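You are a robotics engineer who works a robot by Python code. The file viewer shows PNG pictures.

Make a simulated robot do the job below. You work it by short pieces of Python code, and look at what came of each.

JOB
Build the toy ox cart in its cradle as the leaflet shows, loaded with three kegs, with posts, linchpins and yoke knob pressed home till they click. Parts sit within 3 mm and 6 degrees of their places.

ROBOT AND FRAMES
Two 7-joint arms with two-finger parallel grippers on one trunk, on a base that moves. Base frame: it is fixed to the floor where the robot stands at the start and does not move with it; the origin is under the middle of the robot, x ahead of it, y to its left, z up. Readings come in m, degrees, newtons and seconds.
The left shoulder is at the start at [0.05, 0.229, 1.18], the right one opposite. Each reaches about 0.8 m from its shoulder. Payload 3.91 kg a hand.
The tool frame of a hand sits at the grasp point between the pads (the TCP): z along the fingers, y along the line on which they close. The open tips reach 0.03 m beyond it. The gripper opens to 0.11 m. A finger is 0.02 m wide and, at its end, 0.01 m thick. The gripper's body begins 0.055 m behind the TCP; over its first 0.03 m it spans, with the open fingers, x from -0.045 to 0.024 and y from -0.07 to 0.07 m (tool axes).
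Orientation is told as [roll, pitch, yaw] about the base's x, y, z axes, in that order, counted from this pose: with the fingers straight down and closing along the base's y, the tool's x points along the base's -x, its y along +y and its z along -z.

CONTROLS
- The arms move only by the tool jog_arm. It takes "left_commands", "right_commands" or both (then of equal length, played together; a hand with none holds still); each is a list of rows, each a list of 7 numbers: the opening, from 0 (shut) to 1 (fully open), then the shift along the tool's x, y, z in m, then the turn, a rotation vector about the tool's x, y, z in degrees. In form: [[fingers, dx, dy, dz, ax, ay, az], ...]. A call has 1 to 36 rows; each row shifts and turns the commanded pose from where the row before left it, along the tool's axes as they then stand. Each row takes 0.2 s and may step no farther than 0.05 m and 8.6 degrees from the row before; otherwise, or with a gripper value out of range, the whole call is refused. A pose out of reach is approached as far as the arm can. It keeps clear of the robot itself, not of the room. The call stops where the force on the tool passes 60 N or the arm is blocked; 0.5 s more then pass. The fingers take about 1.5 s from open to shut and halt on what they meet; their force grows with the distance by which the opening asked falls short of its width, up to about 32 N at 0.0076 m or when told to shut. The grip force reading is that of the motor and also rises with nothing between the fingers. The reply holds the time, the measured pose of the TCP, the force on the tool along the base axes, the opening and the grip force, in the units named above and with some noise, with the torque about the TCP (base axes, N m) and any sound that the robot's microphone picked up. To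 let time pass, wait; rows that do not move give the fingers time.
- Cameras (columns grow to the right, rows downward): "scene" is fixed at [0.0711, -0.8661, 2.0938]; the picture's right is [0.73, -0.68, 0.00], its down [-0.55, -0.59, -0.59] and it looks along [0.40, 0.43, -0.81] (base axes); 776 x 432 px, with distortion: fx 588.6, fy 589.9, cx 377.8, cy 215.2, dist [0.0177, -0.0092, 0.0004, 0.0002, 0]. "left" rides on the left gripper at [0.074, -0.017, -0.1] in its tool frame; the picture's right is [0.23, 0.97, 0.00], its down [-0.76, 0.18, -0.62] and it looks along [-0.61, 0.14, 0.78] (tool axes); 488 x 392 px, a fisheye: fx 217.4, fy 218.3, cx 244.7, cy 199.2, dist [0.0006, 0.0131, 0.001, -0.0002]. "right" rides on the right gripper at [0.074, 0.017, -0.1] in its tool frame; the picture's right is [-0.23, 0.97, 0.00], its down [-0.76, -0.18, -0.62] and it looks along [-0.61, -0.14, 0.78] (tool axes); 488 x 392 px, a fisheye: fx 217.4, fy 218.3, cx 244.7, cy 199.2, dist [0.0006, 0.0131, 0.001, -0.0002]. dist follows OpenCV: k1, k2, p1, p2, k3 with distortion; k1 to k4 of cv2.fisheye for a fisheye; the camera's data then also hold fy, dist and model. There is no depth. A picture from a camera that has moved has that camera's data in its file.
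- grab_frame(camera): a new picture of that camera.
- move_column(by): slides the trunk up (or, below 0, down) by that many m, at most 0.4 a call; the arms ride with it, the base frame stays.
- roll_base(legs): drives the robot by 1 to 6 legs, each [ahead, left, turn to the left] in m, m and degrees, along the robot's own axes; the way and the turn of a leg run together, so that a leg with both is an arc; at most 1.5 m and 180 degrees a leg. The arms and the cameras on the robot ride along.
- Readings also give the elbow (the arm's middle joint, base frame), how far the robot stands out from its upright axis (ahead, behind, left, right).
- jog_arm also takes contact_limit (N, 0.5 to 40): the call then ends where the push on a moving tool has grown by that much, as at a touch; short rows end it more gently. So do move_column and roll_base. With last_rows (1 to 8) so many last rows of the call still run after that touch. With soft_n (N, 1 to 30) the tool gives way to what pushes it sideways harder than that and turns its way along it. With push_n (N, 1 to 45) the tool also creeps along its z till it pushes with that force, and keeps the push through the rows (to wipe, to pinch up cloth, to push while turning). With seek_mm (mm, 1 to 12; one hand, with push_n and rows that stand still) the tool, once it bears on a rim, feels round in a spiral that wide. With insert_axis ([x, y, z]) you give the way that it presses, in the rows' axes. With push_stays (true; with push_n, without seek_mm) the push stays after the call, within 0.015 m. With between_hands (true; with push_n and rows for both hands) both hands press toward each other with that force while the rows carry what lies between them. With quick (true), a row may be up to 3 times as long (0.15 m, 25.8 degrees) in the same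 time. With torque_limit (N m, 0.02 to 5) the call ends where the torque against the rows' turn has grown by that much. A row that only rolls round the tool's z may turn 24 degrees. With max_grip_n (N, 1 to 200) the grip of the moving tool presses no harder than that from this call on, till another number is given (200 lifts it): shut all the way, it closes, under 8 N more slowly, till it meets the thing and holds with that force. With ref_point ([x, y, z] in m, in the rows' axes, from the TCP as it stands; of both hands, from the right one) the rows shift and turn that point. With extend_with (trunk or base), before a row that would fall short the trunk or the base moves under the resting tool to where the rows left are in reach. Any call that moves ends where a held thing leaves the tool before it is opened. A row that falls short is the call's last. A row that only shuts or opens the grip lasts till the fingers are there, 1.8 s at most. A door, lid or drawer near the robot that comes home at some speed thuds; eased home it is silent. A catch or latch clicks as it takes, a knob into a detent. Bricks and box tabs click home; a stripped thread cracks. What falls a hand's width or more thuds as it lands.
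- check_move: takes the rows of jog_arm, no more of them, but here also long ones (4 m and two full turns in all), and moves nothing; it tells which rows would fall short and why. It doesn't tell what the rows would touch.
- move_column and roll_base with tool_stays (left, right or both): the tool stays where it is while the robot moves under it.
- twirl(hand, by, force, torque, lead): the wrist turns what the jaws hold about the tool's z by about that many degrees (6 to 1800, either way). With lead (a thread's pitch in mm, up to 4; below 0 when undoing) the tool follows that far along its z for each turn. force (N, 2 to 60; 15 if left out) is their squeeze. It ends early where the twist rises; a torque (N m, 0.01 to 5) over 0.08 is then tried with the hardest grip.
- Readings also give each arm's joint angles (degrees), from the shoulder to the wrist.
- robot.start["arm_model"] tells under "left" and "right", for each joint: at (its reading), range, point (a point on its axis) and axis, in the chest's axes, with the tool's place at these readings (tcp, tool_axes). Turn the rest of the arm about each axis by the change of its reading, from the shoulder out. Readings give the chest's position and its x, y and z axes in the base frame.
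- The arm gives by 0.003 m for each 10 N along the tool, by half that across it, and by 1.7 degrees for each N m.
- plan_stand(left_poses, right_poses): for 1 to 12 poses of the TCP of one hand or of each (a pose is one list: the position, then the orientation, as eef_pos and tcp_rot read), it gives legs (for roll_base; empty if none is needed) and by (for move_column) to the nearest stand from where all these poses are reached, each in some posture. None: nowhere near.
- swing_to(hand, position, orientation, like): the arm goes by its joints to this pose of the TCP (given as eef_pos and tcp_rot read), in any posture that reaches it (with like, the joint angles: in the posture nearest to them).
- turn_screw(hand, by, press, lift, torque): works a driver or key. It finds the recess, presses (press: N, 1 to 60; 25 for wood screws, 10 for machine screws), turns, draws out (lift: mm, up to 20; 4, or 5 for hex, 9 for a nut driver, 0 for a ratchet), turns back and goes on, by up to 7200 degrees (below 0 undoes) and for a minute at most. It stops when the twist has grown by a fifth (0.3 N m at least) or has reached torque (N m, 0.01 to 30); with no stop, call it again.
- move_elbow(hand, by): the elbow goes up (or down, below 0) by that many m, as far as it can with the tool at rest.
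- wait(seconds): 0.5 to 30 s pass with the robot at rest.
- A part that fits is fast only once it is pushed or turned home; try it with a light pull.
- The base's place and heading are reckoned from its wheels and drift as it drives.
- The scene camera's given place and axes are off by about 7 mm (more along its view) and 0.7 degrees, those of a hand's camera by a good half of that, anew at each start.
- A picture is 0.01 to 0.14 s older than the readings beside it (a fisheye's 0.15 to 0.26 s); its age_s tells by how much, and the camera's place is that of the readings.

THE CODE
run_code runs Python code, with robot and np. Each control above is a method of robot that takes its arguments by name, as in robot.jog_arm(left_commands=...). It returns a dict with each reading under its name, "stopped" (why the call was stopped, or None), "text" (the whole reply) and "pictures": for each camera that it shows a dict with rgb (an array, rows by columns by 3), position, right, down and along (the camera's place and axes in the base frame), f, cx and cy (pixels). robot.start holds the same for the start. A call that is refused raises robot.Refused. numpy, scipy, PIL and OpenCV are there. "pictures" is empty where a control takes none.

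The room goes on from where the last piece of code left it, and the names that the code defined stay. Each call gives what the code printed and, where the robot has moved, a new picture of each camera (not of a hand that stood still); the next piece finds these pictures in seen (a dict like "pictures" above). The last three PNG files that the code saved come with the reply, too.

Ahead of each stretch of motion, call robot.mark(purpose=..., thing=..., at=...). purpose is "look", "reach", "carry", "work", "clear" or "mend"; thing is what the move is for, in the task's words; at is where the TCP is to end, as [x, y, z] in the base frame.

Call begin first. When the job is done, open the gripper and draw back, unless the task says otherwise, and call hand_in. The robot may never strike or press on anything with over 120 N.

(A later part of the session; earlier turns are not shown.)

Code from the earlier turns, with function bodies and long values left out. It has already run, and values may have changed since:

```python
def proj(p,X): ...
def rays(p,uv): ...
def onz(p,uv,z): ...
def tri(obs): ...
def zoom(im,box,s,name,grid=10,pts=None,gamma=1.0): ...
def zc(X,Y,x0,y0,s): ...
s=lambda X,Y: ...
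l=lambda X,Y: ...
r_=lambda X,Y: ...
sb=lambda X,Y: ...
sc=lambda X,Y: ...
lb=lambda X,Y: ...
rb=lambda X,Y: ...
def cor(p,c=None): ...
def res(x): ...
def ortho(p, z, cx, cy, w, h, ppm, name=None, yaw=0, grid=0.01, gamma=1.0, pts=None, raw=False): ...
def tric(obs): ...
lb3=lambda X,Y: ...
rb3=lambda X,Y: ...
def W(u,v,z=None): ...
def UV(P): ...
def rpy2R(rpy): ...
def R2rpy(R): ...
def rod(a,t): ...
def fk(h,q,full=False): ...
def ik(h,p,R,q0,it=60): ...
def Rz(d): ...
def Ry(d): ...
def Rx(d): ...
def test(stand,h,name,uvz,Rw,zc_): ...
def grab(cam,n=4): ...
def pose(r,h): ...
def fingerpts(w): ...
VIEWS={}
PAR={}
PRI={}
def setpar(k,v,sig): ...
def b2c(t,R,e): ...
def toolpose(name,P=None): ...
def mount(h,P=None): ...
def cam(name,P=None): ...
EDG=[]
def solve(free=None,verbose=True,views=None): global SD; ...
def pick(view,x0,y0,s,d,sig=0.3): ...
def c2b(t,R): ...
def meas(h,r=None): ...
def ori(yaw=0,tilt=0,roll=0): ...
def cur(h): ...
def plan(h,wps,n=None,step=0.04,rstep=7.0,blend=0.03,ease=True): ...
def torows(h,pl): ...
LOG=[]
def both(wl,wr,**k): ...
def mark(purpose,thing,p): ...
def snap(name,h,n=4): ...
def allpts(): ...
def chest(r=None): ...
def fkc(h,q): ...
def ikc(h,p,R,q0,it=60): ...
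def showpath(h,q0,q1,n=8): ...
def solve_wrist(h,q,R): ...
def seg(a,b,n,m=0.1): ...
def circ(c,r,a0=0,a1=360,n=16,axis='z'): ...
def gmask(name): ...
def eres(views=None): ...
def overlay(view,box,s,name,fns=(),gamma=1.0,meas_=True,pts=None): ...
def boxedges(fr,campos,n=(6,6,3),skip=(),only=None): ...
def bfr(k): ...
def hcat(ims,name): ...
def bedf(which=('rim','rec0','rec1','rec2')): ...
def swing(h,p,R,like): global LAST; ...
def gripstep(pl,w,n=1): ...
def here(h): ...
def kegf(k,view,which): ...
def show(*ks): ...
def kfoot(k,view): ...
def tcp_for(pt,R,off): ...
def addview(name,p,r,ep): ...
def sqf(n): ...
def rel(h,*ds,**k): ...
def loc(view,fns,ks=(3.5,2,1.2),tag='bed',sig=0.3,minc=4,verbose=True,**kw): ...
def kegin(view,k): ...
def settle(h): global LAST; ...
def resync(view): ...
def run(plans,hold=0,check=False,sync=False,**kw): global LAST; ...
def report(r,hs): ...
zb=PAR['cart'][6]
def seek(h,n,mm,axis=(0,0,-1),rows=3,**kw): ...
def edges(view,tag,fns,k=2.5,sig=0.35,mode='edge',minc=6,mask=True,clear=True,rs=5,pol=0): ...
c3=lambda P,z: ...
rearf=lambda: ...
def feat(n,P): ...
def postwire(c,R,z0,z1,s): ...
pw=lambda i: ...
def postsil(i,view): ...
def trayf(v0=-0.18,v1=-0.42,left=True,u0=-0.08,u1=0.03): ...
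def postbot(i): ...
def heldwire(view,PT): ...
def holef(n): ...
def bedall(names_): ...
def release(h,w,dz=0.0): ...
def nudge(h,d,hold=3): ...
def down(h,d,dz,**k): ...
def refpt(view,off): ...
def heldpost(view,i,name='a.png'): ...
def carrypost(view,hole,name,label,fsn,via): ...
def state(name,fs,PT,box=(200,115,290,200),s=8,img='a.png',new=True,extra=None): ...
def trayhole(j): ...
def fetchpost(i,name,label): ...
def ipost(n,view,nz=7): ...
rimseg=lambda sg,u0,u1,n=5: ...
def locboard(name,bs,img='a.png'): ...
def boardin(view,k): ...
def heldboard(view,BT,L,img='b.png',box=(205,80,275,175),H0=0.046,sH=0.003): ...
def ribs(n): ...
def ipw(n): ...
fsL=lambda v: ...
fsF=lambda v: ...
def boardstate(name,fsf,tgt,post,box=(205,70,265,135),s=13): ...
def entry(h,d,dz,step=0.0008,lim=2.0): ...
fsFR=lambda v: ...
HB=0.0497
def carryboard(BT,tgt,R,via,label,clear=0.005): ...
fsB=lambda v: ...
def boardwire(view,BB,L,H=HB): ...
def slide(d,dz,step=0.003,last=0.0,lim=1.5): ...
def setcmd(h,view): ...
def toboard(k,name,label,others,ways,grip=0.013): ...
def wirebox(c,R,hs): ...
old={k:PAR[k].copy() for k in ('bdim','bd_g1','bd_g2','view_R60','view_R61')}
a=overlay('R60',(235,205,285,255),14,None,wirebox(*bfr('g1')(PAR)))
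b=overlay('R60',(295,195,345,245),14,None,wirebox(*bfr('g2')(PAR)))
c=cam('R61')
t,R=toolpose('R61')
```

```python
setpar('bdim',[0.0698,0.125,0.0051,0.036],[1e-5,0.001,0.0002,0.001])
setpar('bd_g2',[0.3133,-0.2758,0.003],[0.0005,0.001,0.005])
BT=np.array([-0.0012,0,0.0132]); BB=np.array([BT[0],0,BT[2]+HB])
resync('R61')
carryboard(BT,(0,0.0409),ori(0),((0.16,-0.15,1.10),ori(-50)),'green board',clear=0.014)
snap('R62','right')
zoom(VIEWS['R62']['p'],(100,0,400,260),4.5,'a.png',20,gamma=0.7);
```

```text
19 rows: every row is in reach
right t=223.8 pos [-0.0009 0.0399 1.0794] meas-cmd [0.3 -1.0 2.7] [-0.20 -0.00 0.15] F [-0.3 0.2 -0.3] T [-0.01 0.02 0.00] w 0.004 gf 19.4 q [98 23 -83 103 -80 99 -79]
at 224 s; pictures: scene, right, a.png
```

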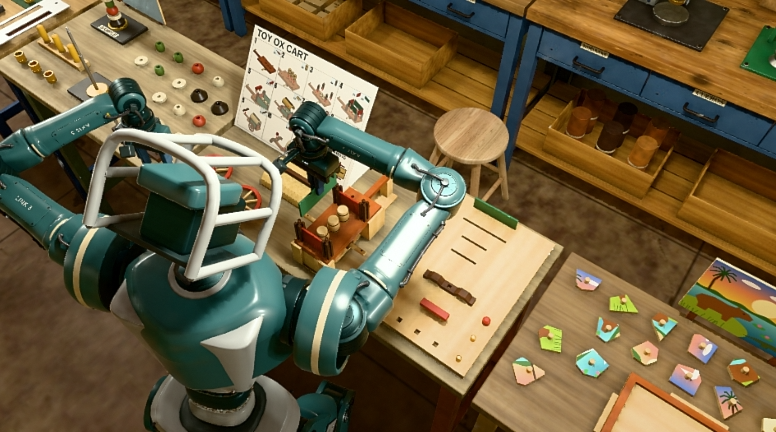

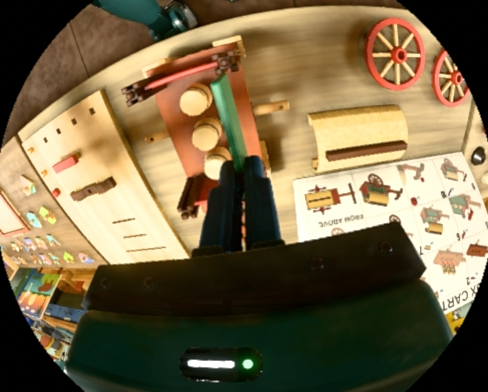

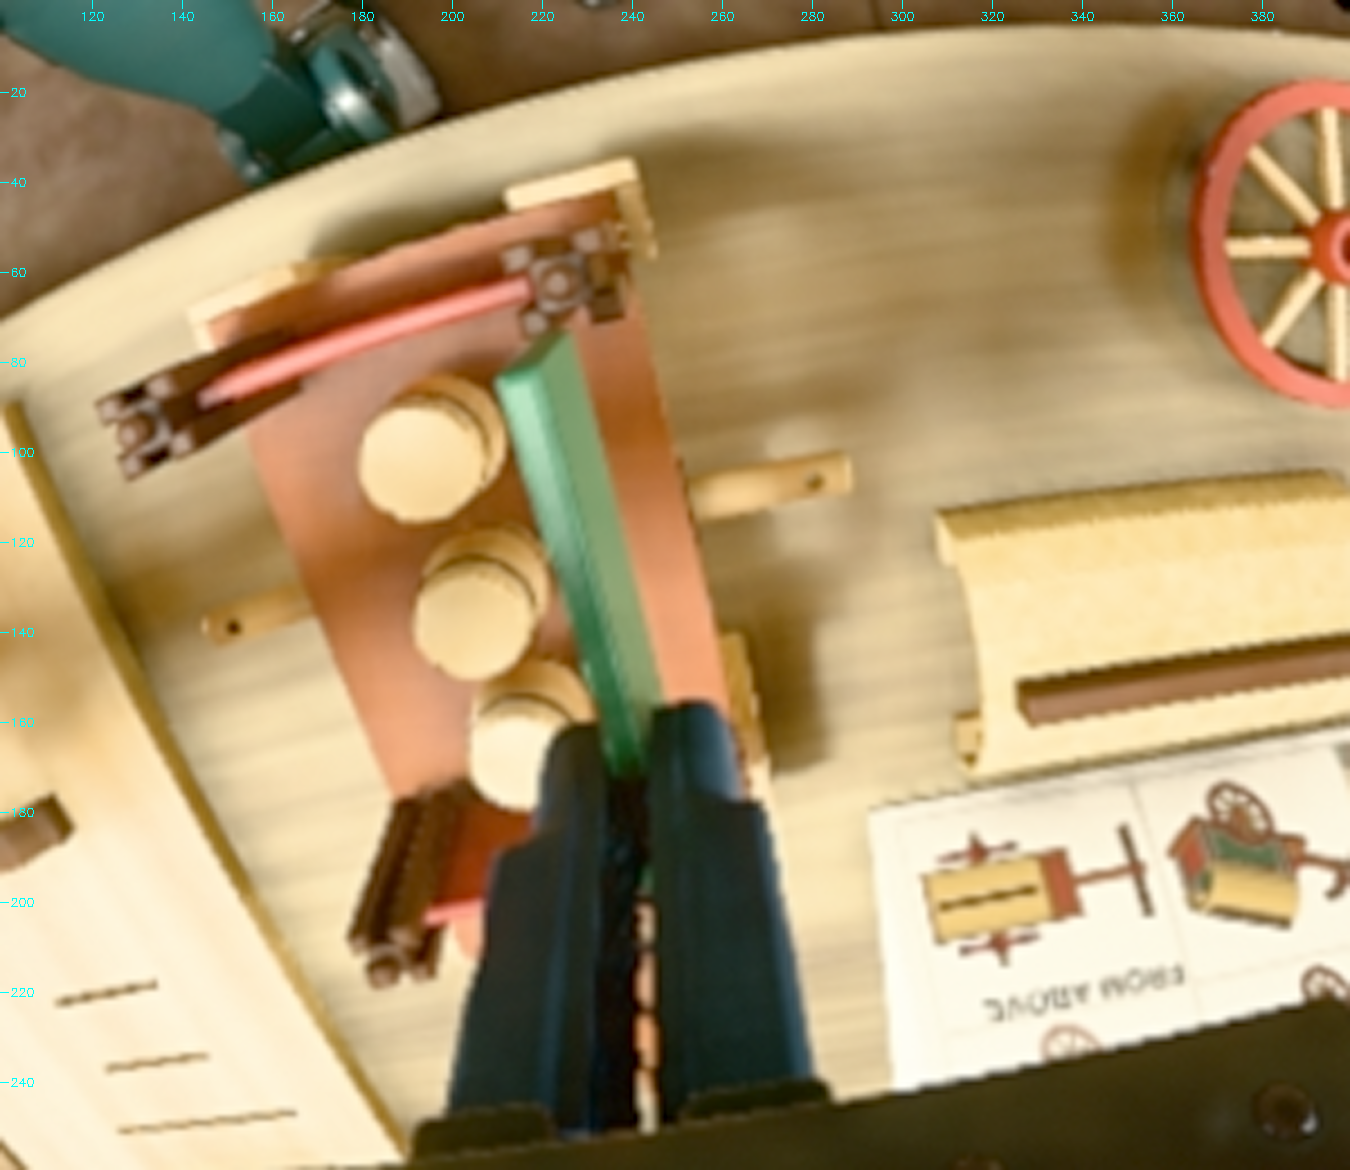

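```python
fsG=lambda v:bedall(['axL','axR'])+rimseg(1,-0.045,0.01,8)+rimseg(-1,-0.04,0.04,8)+ipost('sqFR',v)+ipost('sqRR',v)
loc('R62',fsG('R62'))
e=refpt('R62',BB)-[0,0.0409,zb]; print('err mm',e*1000,R2rpy(toolpose('R62')[1]))
overlay('R62',(110,30,300,230),6,'b.png',fsG('R62')+ribs('sqRL')+ribs('sqRR')+ribs('sqFR'),gamma=0.7)
overlay('R62',(195,40,255,100),16,'a.png',ribs('sqRL')+boardwire('R62',BB,0.125),gamma=0.6,meas_=False);
```

```text
R62 bed 57 med 0.17 | 
view corr [ 1.   0.4 -1.4] [0.04 0.08 0.06] tool [0.0002 0.04   1.0767]
err mm [ 1.3785 -1.0224 77.0138] [-0.1215  0.0499  0.1937]
at 224 s; pictures: b.png, a.png
```

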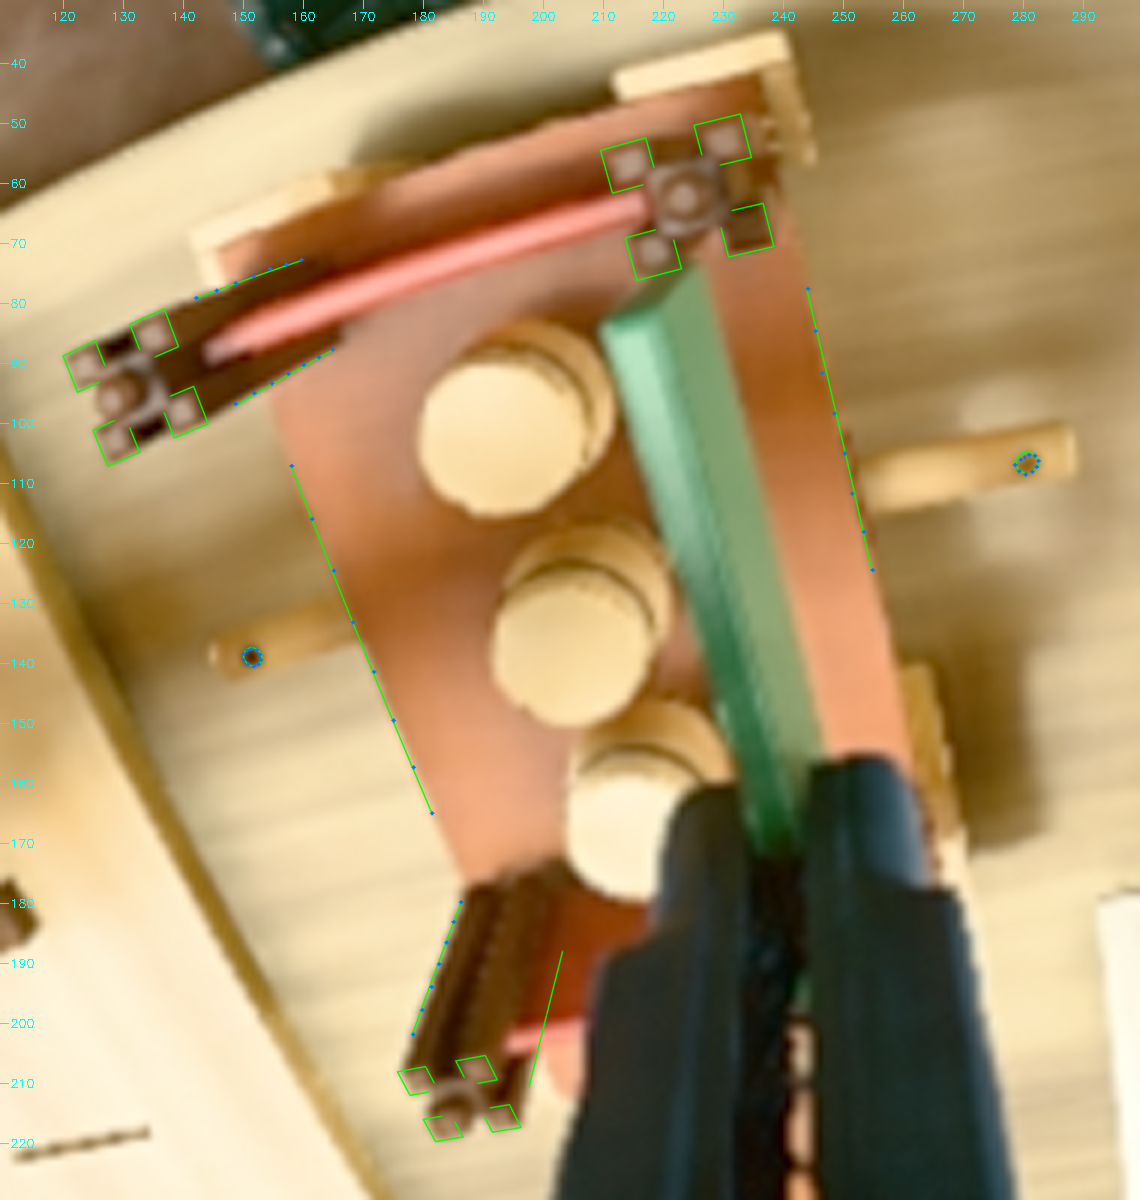

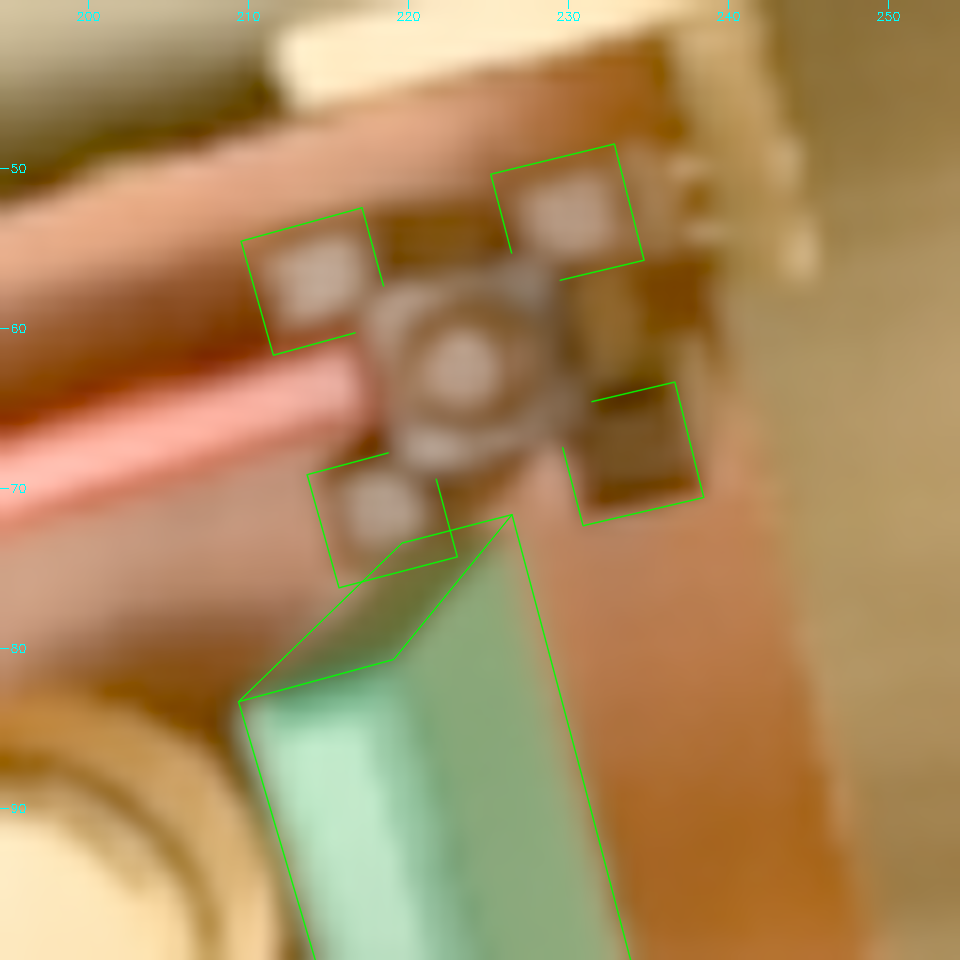

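```python
resync('R62'); t,R=cur('right')
p=t-e*[1,1,0]
pl=[(p+[0,0,-0.001],R,0.0),(p+[0,0,-0.004],R,0.0),(p+[0,0,-0.008],R,0.0),(p+[0,0,-0.0105],R,0.0)]
mark('carry','green board',p-[0,0,0.077])
run({'right':pl},hold=3)
def gstate(name,tgt,post,fs,box=(195,45,255,105)):
    snap(name,'right'); loc(name,fs(name),ks=(3,1.5)); e=refpt(name,BB)-[tgt[0],tgt[1],zb]
    print('board bottom error mm',e*1000,'rpy',R2rpy(toolpose(name)[1])); resync(name)
    overlay(name,box,14,'a.png',ribs(post)+boardwire(name,BB,0.125),gamma=0.6,meas_=False); return e
e=gstate('R63',(0,0.0409),'sqRL',fsG)
```

```text
right t=225.3 pos [-0.0013 0.0420 1.0670] meas-cmd [-0.2 1.0 0.8] [-0.20 -0.00 0.15] F [0.0 0.1 -0.2] T [0.00 0.01 0.00] w 0.004 gf 20.0 q [97 23 -84 103 -82 98 -79]
R63 bed 56 med 0.17 | 
view corr [ 1.   0.  -1.2] [0.   0.08 0.11] tool [-0.0006  0.0424  1.0645]
board bottom error mm [ 0.5559  1.3055 64.7625] rpy [-0.1658  0.0581  0.1817]
at 225 s; pictures: scene, right, a.png
```

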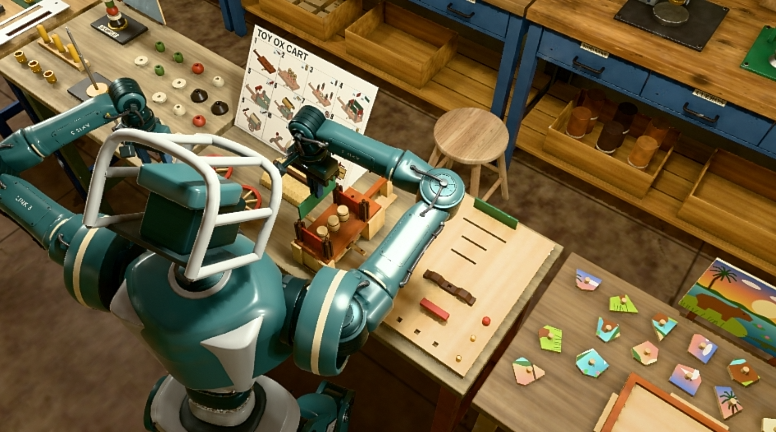

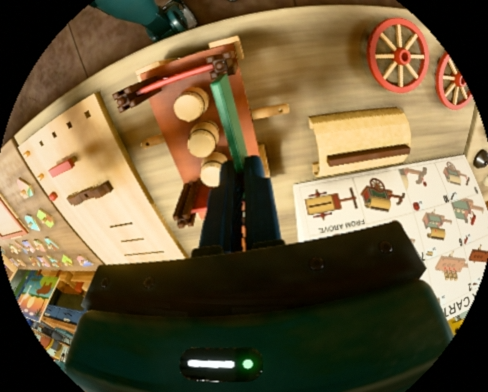

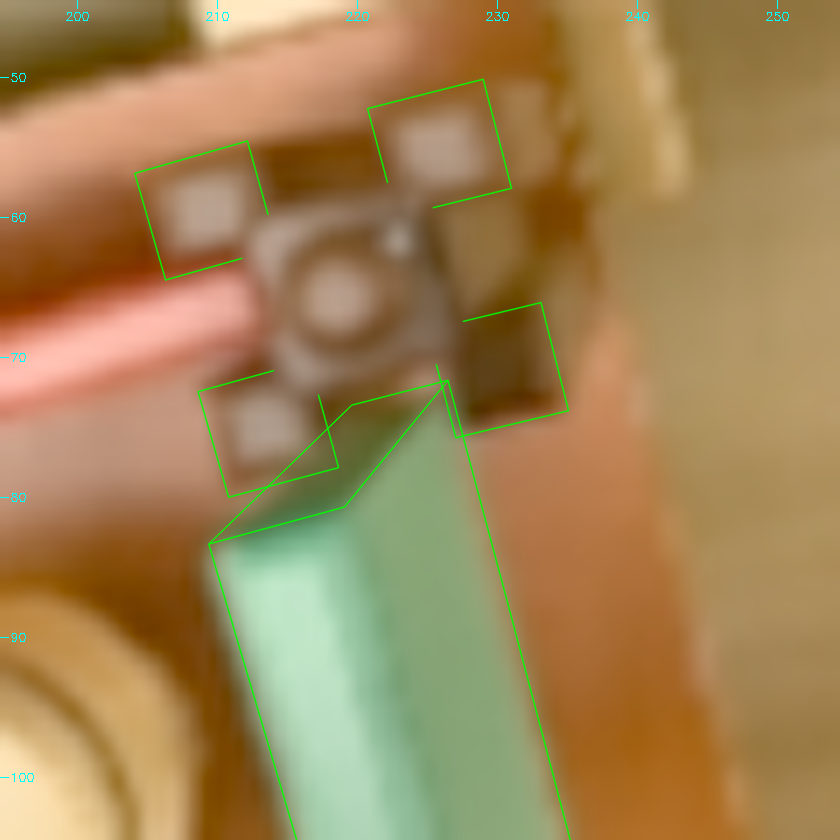

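```python
r=entry('right',(-0.0009,-0.0013),0.003,step=0.001,lim=1.2)
e=gstate('R64',(0,0.0409),'sqRL',fsG)
```

```text
right t=226.9 pos [-0.0023 0.0401 1.0623] meas-cmd [-0.8 -0.9 0.8] [-0.20 -0.00 0.15] F [-0.0 0.2 -0.1] T [0.01 -0.00 0.03] w 0.004 gf 19.9 q [96 23 -84 103 -82 97 -78]
R64 bed 56 med 0.17 | 
view corr [ 1.3  0.7 -0.4] [0.07 0.06 0.03] tool [-0.0011  0.0404  1.0617]
board bottom error mm [ 0.1235 -0.6152 61.952 ] rpy [-0.1114  0.0161  0.1453]
at 227 s; pictures: scene, right, a.png
```

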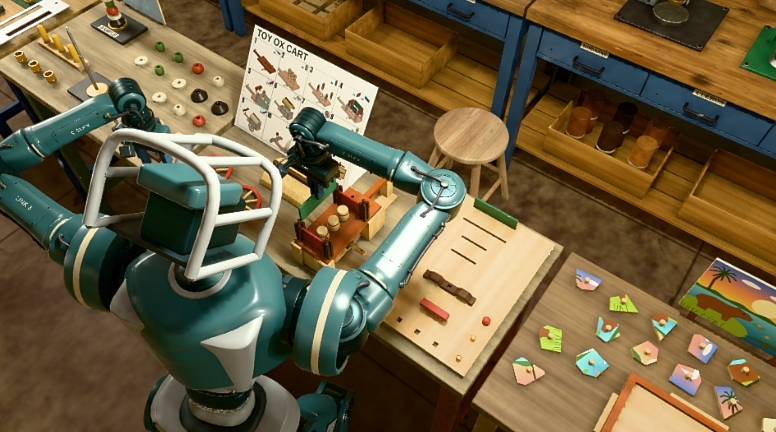

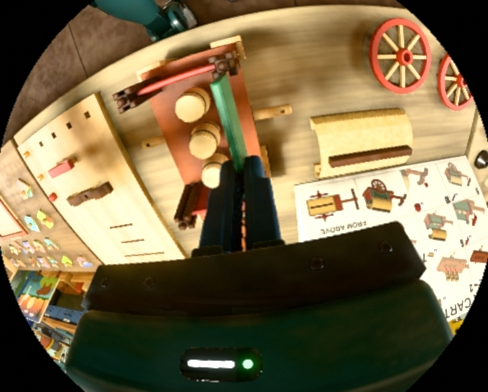

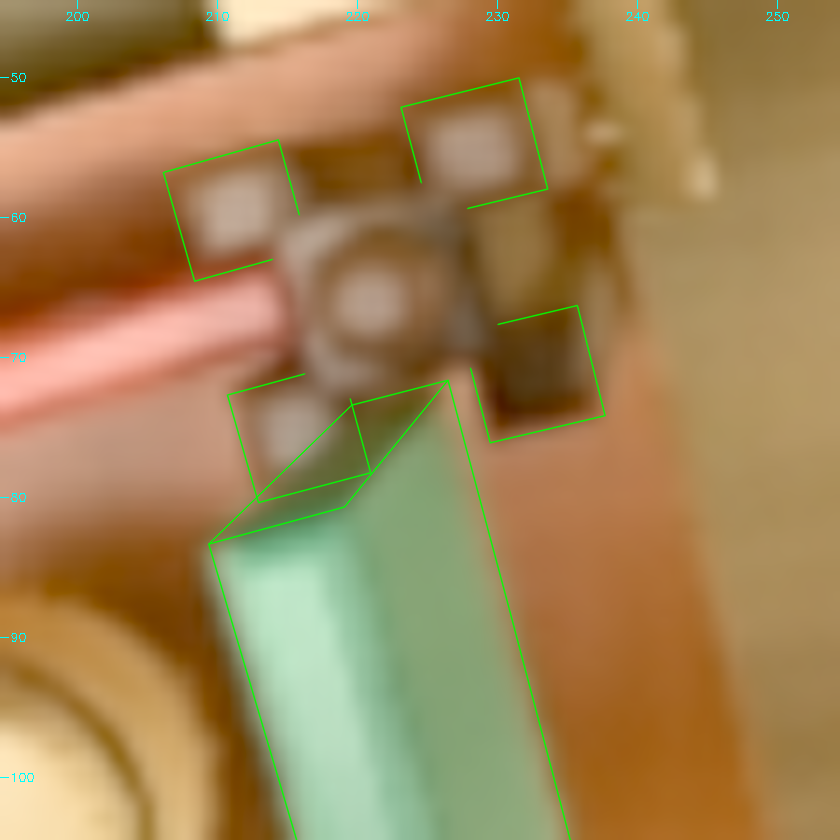

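```python
r=entry('right',(0.0,0.0005),0.007,step=0.001,lim=1.2)
e=gstate('R65',(0,0.0409),'sqRL',fsG)
```

```text
right t=228.5 pos [-0.0019 0.0406 1.0632] meas-cmd [-0.9 -0.3 8.5] [-0.20 -0.00 0.15] F [0.0 0.1 0.4] T [0.02 0.02 0.01] w 0.004 gf 19.6 q [96 23 -84 103 -82 97 -78]
   ["stopped in row 6 (right hand): the force on the tool changed by as much as was asked; the commanded pose now lies on the row's line, as far along as the tool got"]
right t=229.1 pos [-0.0020 0.0406 1.0632] meas-cmd [-0.1 0.0 0.0] [-0.20 -0.00 0.15] F [-0.3 -0.1 -0.4] T [0.00 0.01 0.00] w 0.004 gf 19.5 q [96 23 -84 103 -82 97 -78]
R65 bed 56 med 0.17 | 
view corr [ 1.4  1.2 -1. ] [ 0.09  0.06 -0.01] tool [-0.0006  0.0421  1.0615]
board bottom error mm [ 0.5355  1.1664 61.7454] rpy [-0.0512  0.0713  0.1412]
at 229 s; pictures: scene, a.png
```

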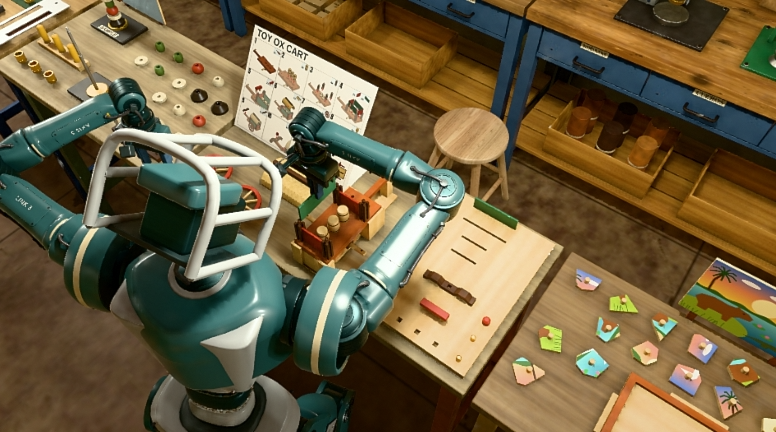

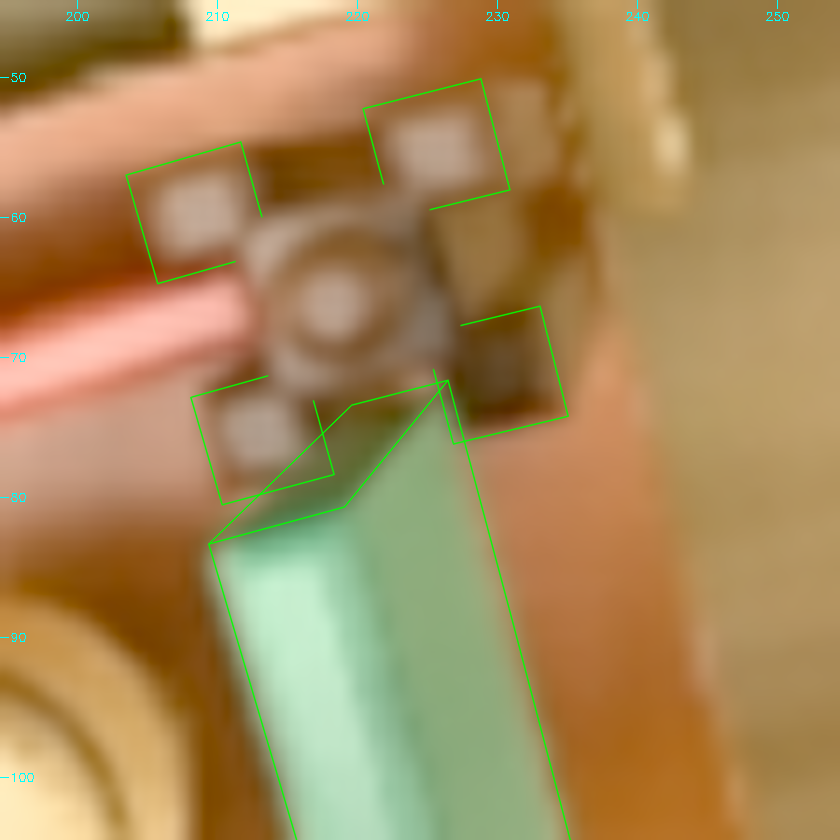

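```python
t,R=cur('right')
run({'right':[(t+[-0.0004,-0.0005,0],R,0.0)]},hold=3)
e=gstate('R66',(0,0.0409),'sqRL',fsG)
```

```text
right t=229.9 pos [-0.0035 0.0392 1.0615] meas-cmd [-2.5 -2.4 0.0] [-0.20 -0.00 0.15] F [-0.4 0.0 0.2] T [0.02 -0.02 0.00] w 0.004 gf 19.3 q [96 23 -84 103 -82 97 -78]
R66 bed 56 med 0.17 | 
view corr [ 1.5  1.5 -1.1] [ 0.08  0.04 -0.02] tool [-0.0014  0.0416  1.0601]
board bottom error mm [-0.2336  0.6399 60.3795] rpy [-0.0986  0.025   0.1453]
at 230 s; pictures: scene, a.png
```

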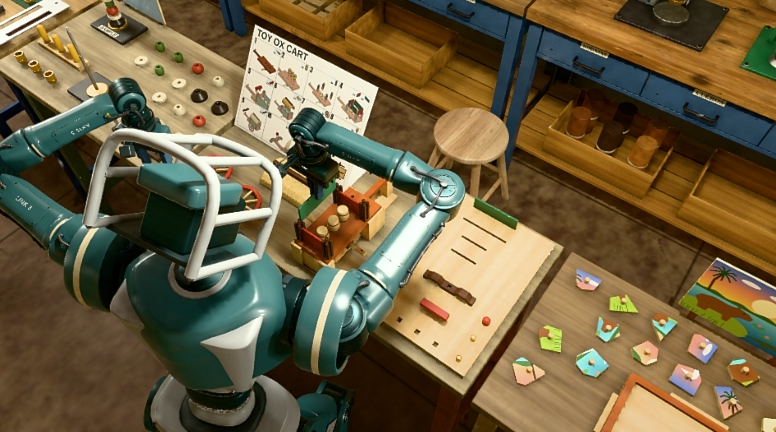

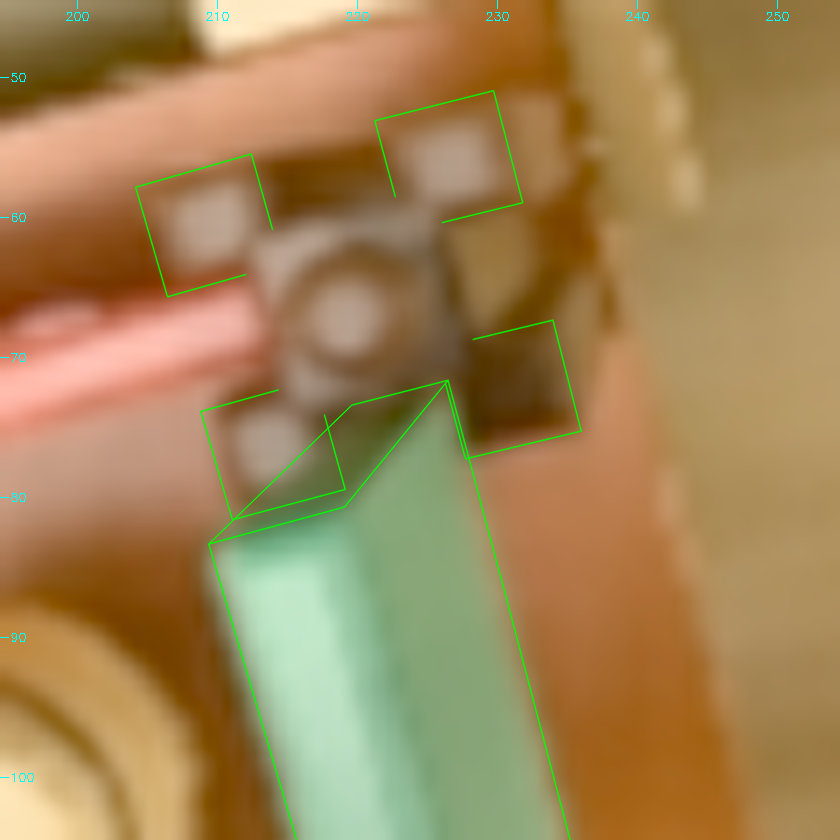

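```python
r=entry('right',(0.0001,-0.0002),0.007,step=0.001,lim=1.2)
e=gstate('R67',(0,0.0409),'sqRL',fsG)
```

```text
right t=232.3 pos [-0.0030 0.0407 1.0550] meas-cmd [-1.6 -0.8 1.9] [-0.20 -0.00 0.15] F [0.2 -0.5 -0.4] T [0.01 -0.00 -0.01] w 0.004 gf 19.8 q [96 23 -84 104 -83 97 -78]
R67 bed 56 med 0.16 | 
view corr [ 1.7  0.3 -1.3] [ 0.09  0.06 -0.01] tool [-0.0017  0.0412  1.0525]
board bottom error mm [-0.5325  0.1964 52.831 ] rpy [-0.0673  0.0069  0.1539]
at 232 s; pictures: scene, right, a.png
```

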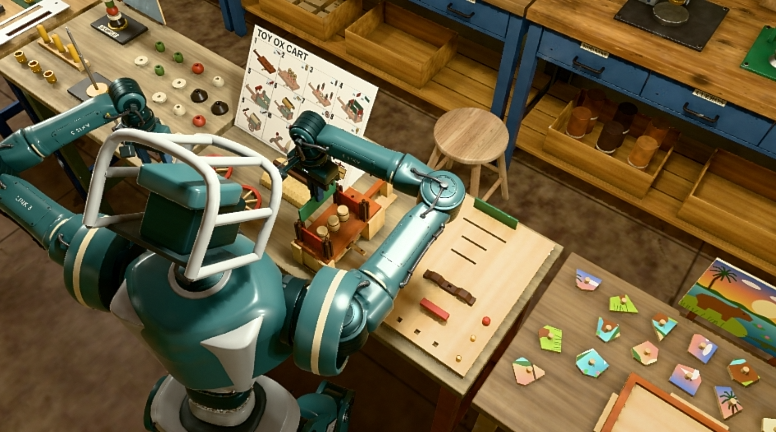

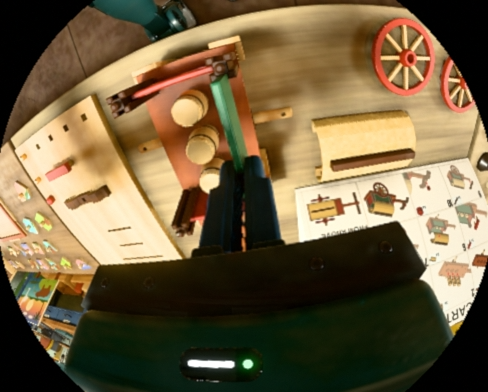

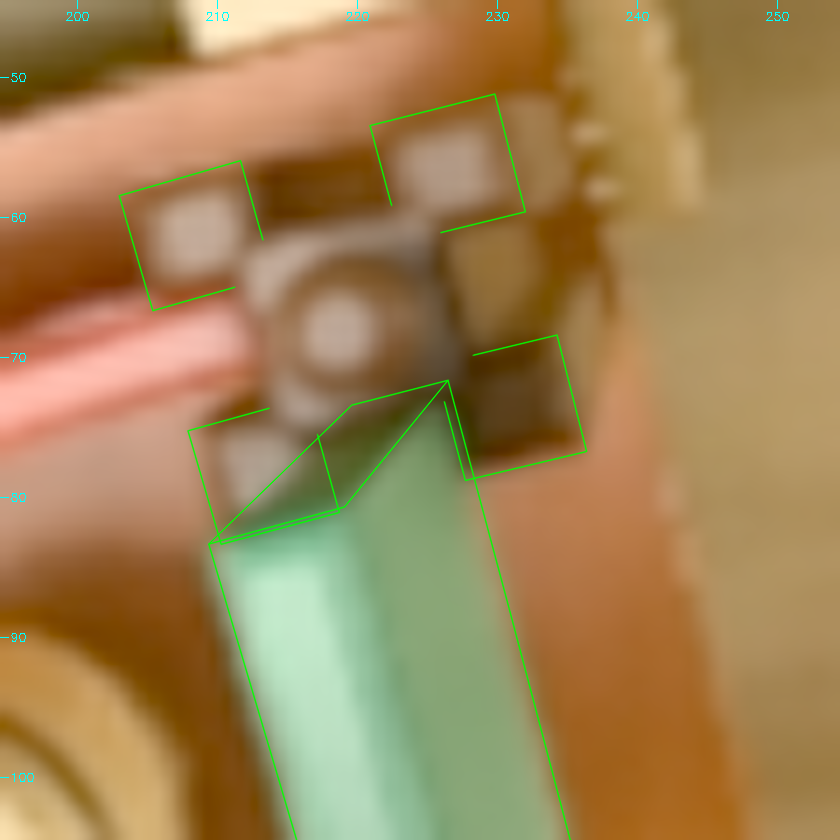

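```python
slide((0.0003,0.0),0.049,step=0.003,last=0.003,lim=1.2)
e=gstate('R68',(0,0.0409),'sqRL',fsG,box=(190,50,260,120))
```

```text
right t=235.8 pos [-0.0020 0.0397 1.0177] meas-cmd [-0.6 -1.5 17.2] [-0.20 -0.00 0.15] F [-0.4 0.9 -1.0] T [0.01 0.01 0.02] w 0.0041 gf 19.1 q [92 24 -87 105 -87 94 -78]
   ['heard: pop', "stopped in row 15 (right hand): the force on the tool changed by as much as was asked; the commanded pose now lies on the row's line, as far along as the tool got"]
right t=236.3 pos [-0.0020 0.0399 1.0178] meas-cmd [0.0 0.2 0.1] [-0.20 -0.00 0.15] F [0.3 -0.4 0.1] T [-0.03 0.02 0.00] w 0.0041 gf 19.4 q [92 24 -87 105 -87 94 -78]
R68 bed 56 med 0.18 | 
view corr [ 0.9  0.5 -0.5] [ 0.13  0.08 -0.04] tool [-0.0009  0.0402  1.016 ]
board bottom error mm [ 0.1764 -0.821  16.2654] rpy [-0.0722  0.0947  0.0815]
at 236 s; pictures: scene, right, a.png
```

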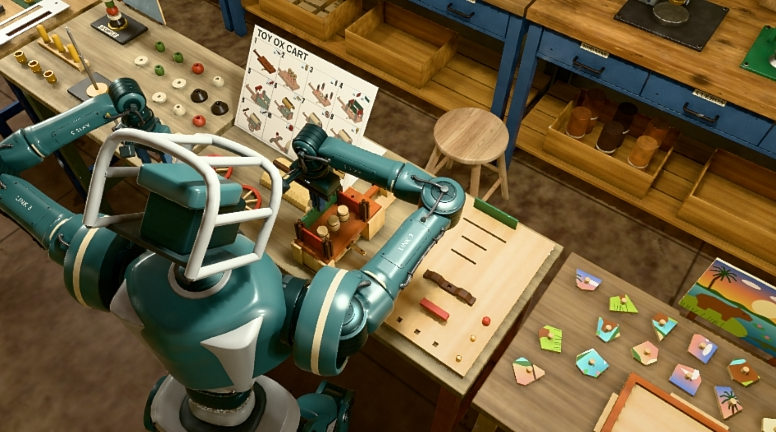

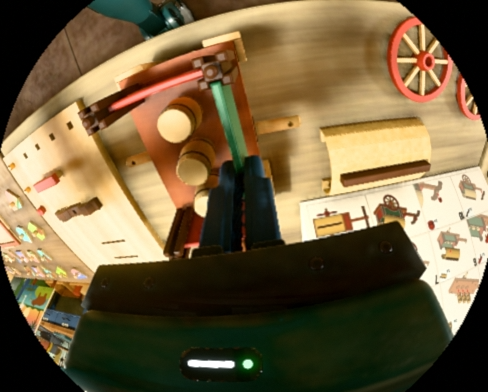

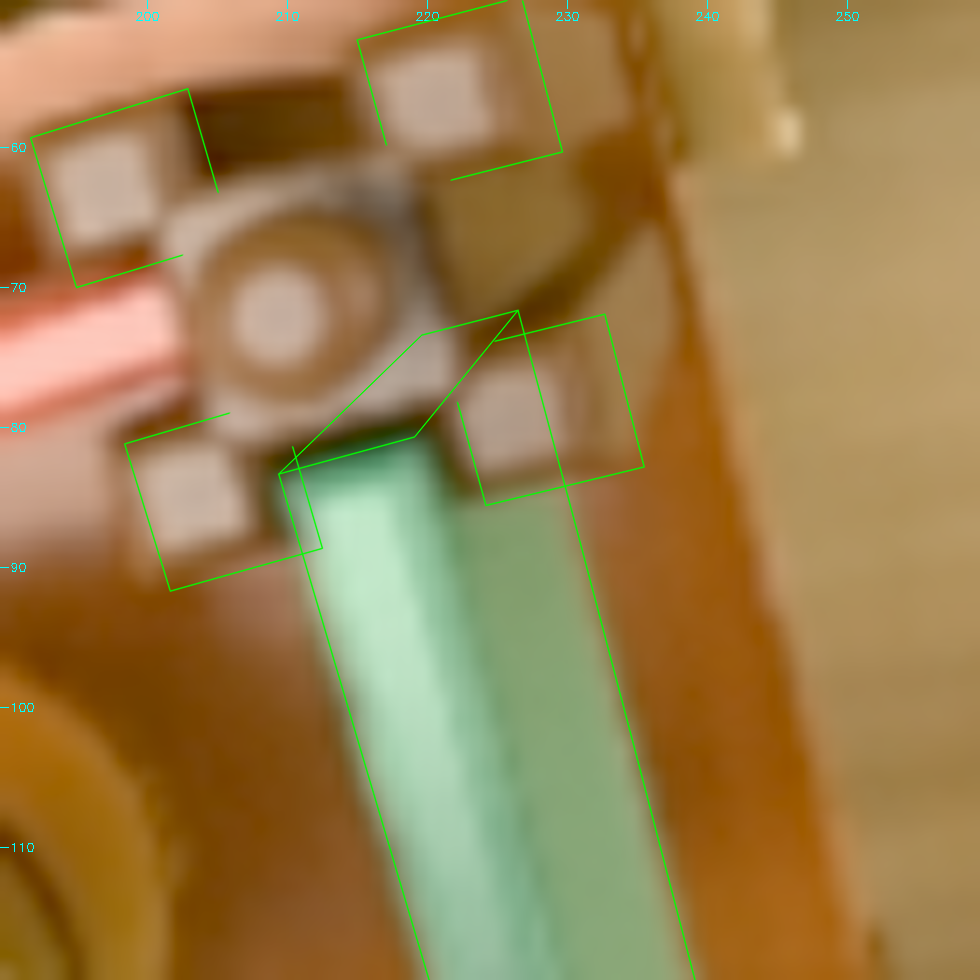

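```python
t,R=cur('right'); mark('clear','green board',t)
run({'right':[(t,R,0.014/0.11)]},hold=2)
snap('R69','right'); loc('R69',fsG('R69'),ks=(3,1.5)); resync('R69')
gw=lambda v,z=0:wirebox(np.array([0,v,zb+HB/2+z]),np.eye(3),np.array([0.0625,0.0025,HB/2]))
overlay('R69',(170,40,290,190),7,'a.png',gw(0.0409),gamma=0.7,meas_=False);
```

```text
right t=237.3 pos [-0.0020 0.0399 1.0178] meas-cmd [-1.0 -0.3 1.8] [-0.20 -0.00 0.15] F [0.0 0.1 -0.1] T [-0.04 0.02 0.03] w 0.014 gf 0.0 q [92 24 -87 105 -87 93 -78]
R69 bed 50 med 0.18 | 
view corr [ 0.9  0.9 -0.5] [0.03 0.09 0.02] tool [-0.001   0.0406  1.016 ]
at 237 s; pictures: scene, right, a.png
```

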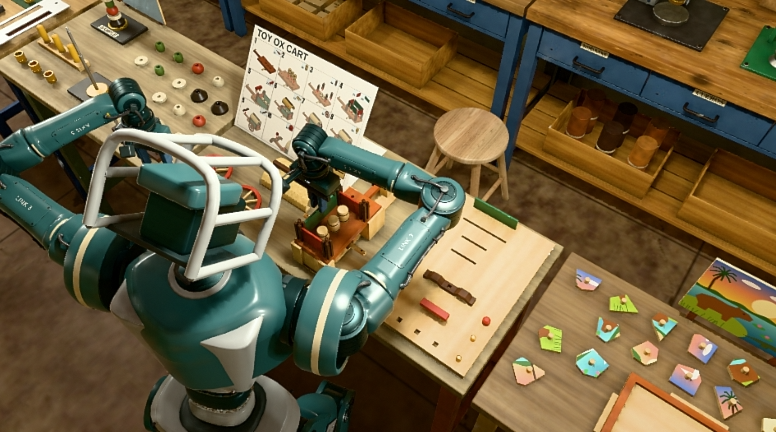

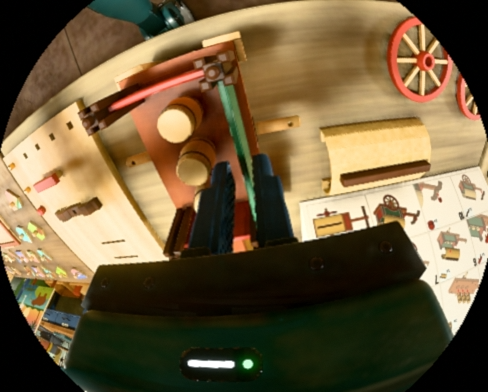

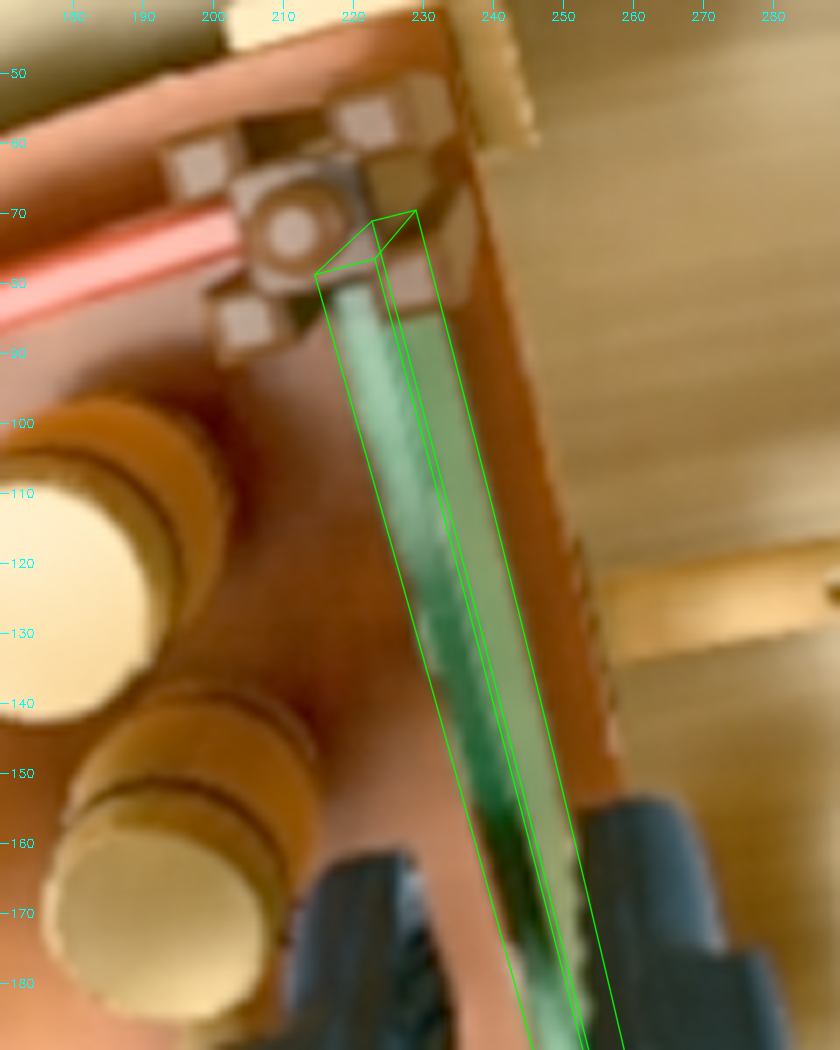

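```python
def repress(n,label,R=None,h='right',lift=0.016):
    R=ori(0) if R is None else R
    t,_=cur(h); p=feat(n,PAR)+[0,0,0.1065]
    mark('mend',label,p-[0,0,0.006])
    up=np.r_[t[:2]+(p[:2]-t[:2])*0.12,p[2]+0.009]
    pl=plan(h,[(up,R,0.0),(p+[0,0,0.009],R,0.0),(p,R,0.0)],blend=0.02,step=0.03)
    run({h:pl},hold=1,max_grip_n=10)
    t,_=cur(h); zs=np.cumsum([0.0015,0.0015]+[0.001]*10)
    r=run({h:[(t-[0,0,z],R,0.0) for z in zs]},contact_limit=4)
    return r
r=repress('sqFL','front-left post')
```

```text
right t=238.9 pos [0.0659 0.0402 1.0430] meas-cmd [-1.9 -0.7 -0.3] [-0.20 -0.10 0.15] F [-0.3 -0.0 -0.7] T [-0.00 -0.01 -0.01] w 0.0 gf 18.3 q [94 24 -85 91 -86 96 -91]
right t=241.3 pos [0.0670 0.0403 1.0384] meas-cmd [-0.7 -0.6 8.1] [-0.20 -0.10 0.15] F [-0.0 -0.3 -0.5] T [0.01 0.01 -0.03] w 0.0 gf 17.5 q [93 24 -86 92 -87 96 -91]
   ['heard: snap', "stopped in row 10 (right hand): the force on the tool changed by as much as was asked; the commanded pose now lies on the row's line, as far along as the tool got"]
at 241 s; pictures: scene, right
```

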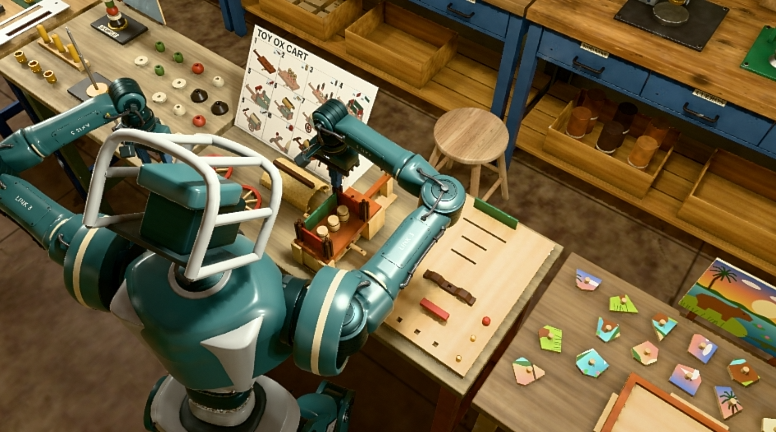

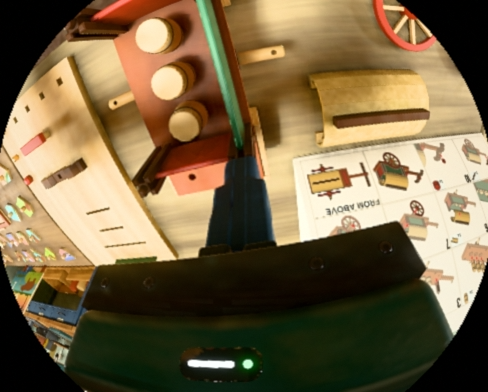

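```python
def repress(n,label,R=None,h='right'):
    R=ori(0) if R is None else R
    t,_=cur(h); p=feat(n,PAR)+[0,0,0.1055]
    mark('mend',label,p-[0,0,0.005])
    pl=plan(h,[(np.r_[t[:2],p[2]+0.014],R,0.0),(p+[0,0,0.014],R,0.0),(p,R,0.0)],blend=0.012,step=0.03)
    run({h:pl},hold=1)
    t,_=cur(h); zs=np.cumsum([0.0015,0.0015]+[0.001]*10)
    r=run({h:[(t-[0,0,z],R,0.0) for z in zs]},contact_limit=4)
    return r
r=repress('sqRL','rear-left post')
if 'snap' in r['text'] and 'pop' not in r['text']:
    r=repress('sqRR','rear-right post')
```

```text
right t=243.3 pos [-0.0671 0.0397 1.0453] meas-cmd [0.7 -1.2 3.0] [-0.20 -0.10 0.15] F [0.5 -0.1 -0.3] T [0.03 -0.00 0.00] w 0.0 gf 17.9 q [94 20 -84 114 -83 96 -65]
right t=244.9 pos [-0.0677 0.0396 1.0377] meas-cmd [0.1 -1.3 8.4] [-0.20 -0.10 0.15] F [-0.9 0.7 0.4] T [-0.00 -0.07 -0.01] w 0.0 gf 18.2 q [94 20 -84 114 -84 95 -65]
   ['heard: snap', "stopped in row 6 (right hand): the force on the tool changed by as much as was asked; the commanded pose now lies on the row's line, as far along as the tool got"]
right t=246.8 pos [-0.0689 -0.0401 1.0429] meas-cmd [-1.2 0.8 0.6] [-0.10 -0.10 0.15] F [0.7 0.2 0.4] T [-0.03 0.01 -0.01] w 0.0 gf 18.0 q [93 35 -81 128 -82 97 -66]
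right t=248.7 pos [-0.0682 -0.0408 1.0365] meas-cmd [-0.4 0.0 7.2] [-0.20 -0.10 0.15] F [0.0 0.1 0.9] T [0.00 0.01 0.02] w 0.0 gf 17.8 q [92 35 -82 128 -83 96 -66]
   ["stopped in row 7 (right hand): the force on the tool changed by as much as was asked; the commanded pose now lies on the row's line, as far along as the tool got"]
at 249 s; pictures: scene, right
```

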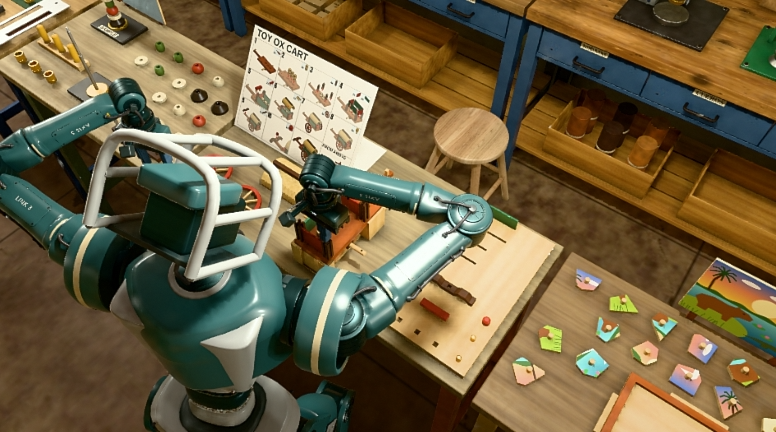

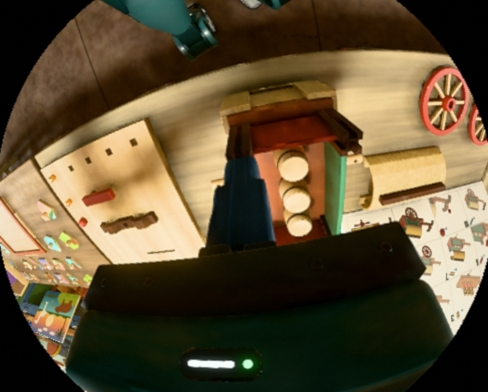

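```python
t,R=cur('right')
r=run({'right':[(t-[0,0,0.001*(i+1)],R,0.0) for i in range(7)]},contact_limit=8)
for l in LOG[-40:]: pass
```

```text
right t=250.1 pos [-0.0678 -0.0412 1.0366] meas-cmd [0.3 -0.4 7.1] [-0.20 -0.10 0.15] F [0.8 -0.5 0.4] T [0.03 -0.00 0.03] w 0.0 gf 18.6 q [92 35 -82 128 -83 97 -66]
   ['heard: snap', "stopped in row 5 (right hand): the force on the tool changed by as much as was asked; the commanded pose now lies on the row's line, as far along as the tool got"]
at 250 s; pictures: scene
```

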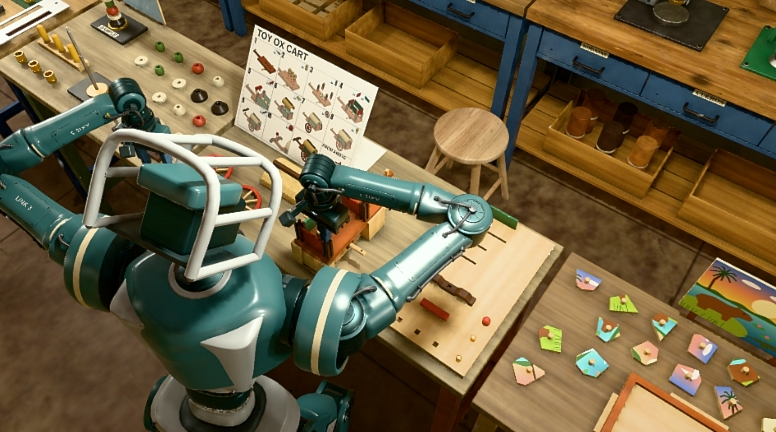

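```python
def repress(n,label,R=None,h='right',lim=8,purpose='mend'):
    R=ori(0) if R is None else R
    t,_=cur(h); p=feat(n,PAR)+[0,0,0.1055]
    mark(purpose,label,p-[0,0,0.005])
    pl=plan(h,[(np.r_[t[:2],p[2]+0.014],R,0.0),(p+[0,0,0.014],R,0.0),(p,R,0.0)],blend=0.012,step=0.03)
    run({h:pl},hold=1)
    t,_=cur(h); zs=np.cumsum([0.0015,0.0015]+[0.001]*12)
    r=run({h:[(t-[0,0,z],R,0.0) for z in zs]},contact_limit=lim)
    return r
r=repress('sqFR','front-right post',purpose='work')
if 'pop' not in r['text']:
    t,R=cur('right')
    e=toboard('g2','R70','green board',[],[(t+[0,0,0.03],R,0.0),((0.22,-0.19,1.04),ori(-60),0.024)])
```

```text
right t=252.1 pos [0.0662 -0.0396 1.0441] meas-cmd [-1.5 1.3 1.8] [-0.20 -0.10 0.15] F [-0.3 -0.8 0.2] T [0.04 -0.03 0.02] w 0.0 gf 18.1 q [91 38 -81 104 -87 99 -93]
right t=254.8 pos [0.0666 -0.0409 1.0366] meas-cmd [-1.1 -0.1 9.3] [-0.20 -0.10 0.15] F [-0.6 -0.9 1.0] T [-0.03 -0.04 0.03] w 0.0 gf 17.7 q [90 38 -81 104 -88 98 -93]
   ['heard: pop', "stopped in row 11 (right hand): the force on the tool changed by as much as was asked; the commanded pose now lies on the row's line, as far along as the tool got"]
at 255 s; pictures: scene, right
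```

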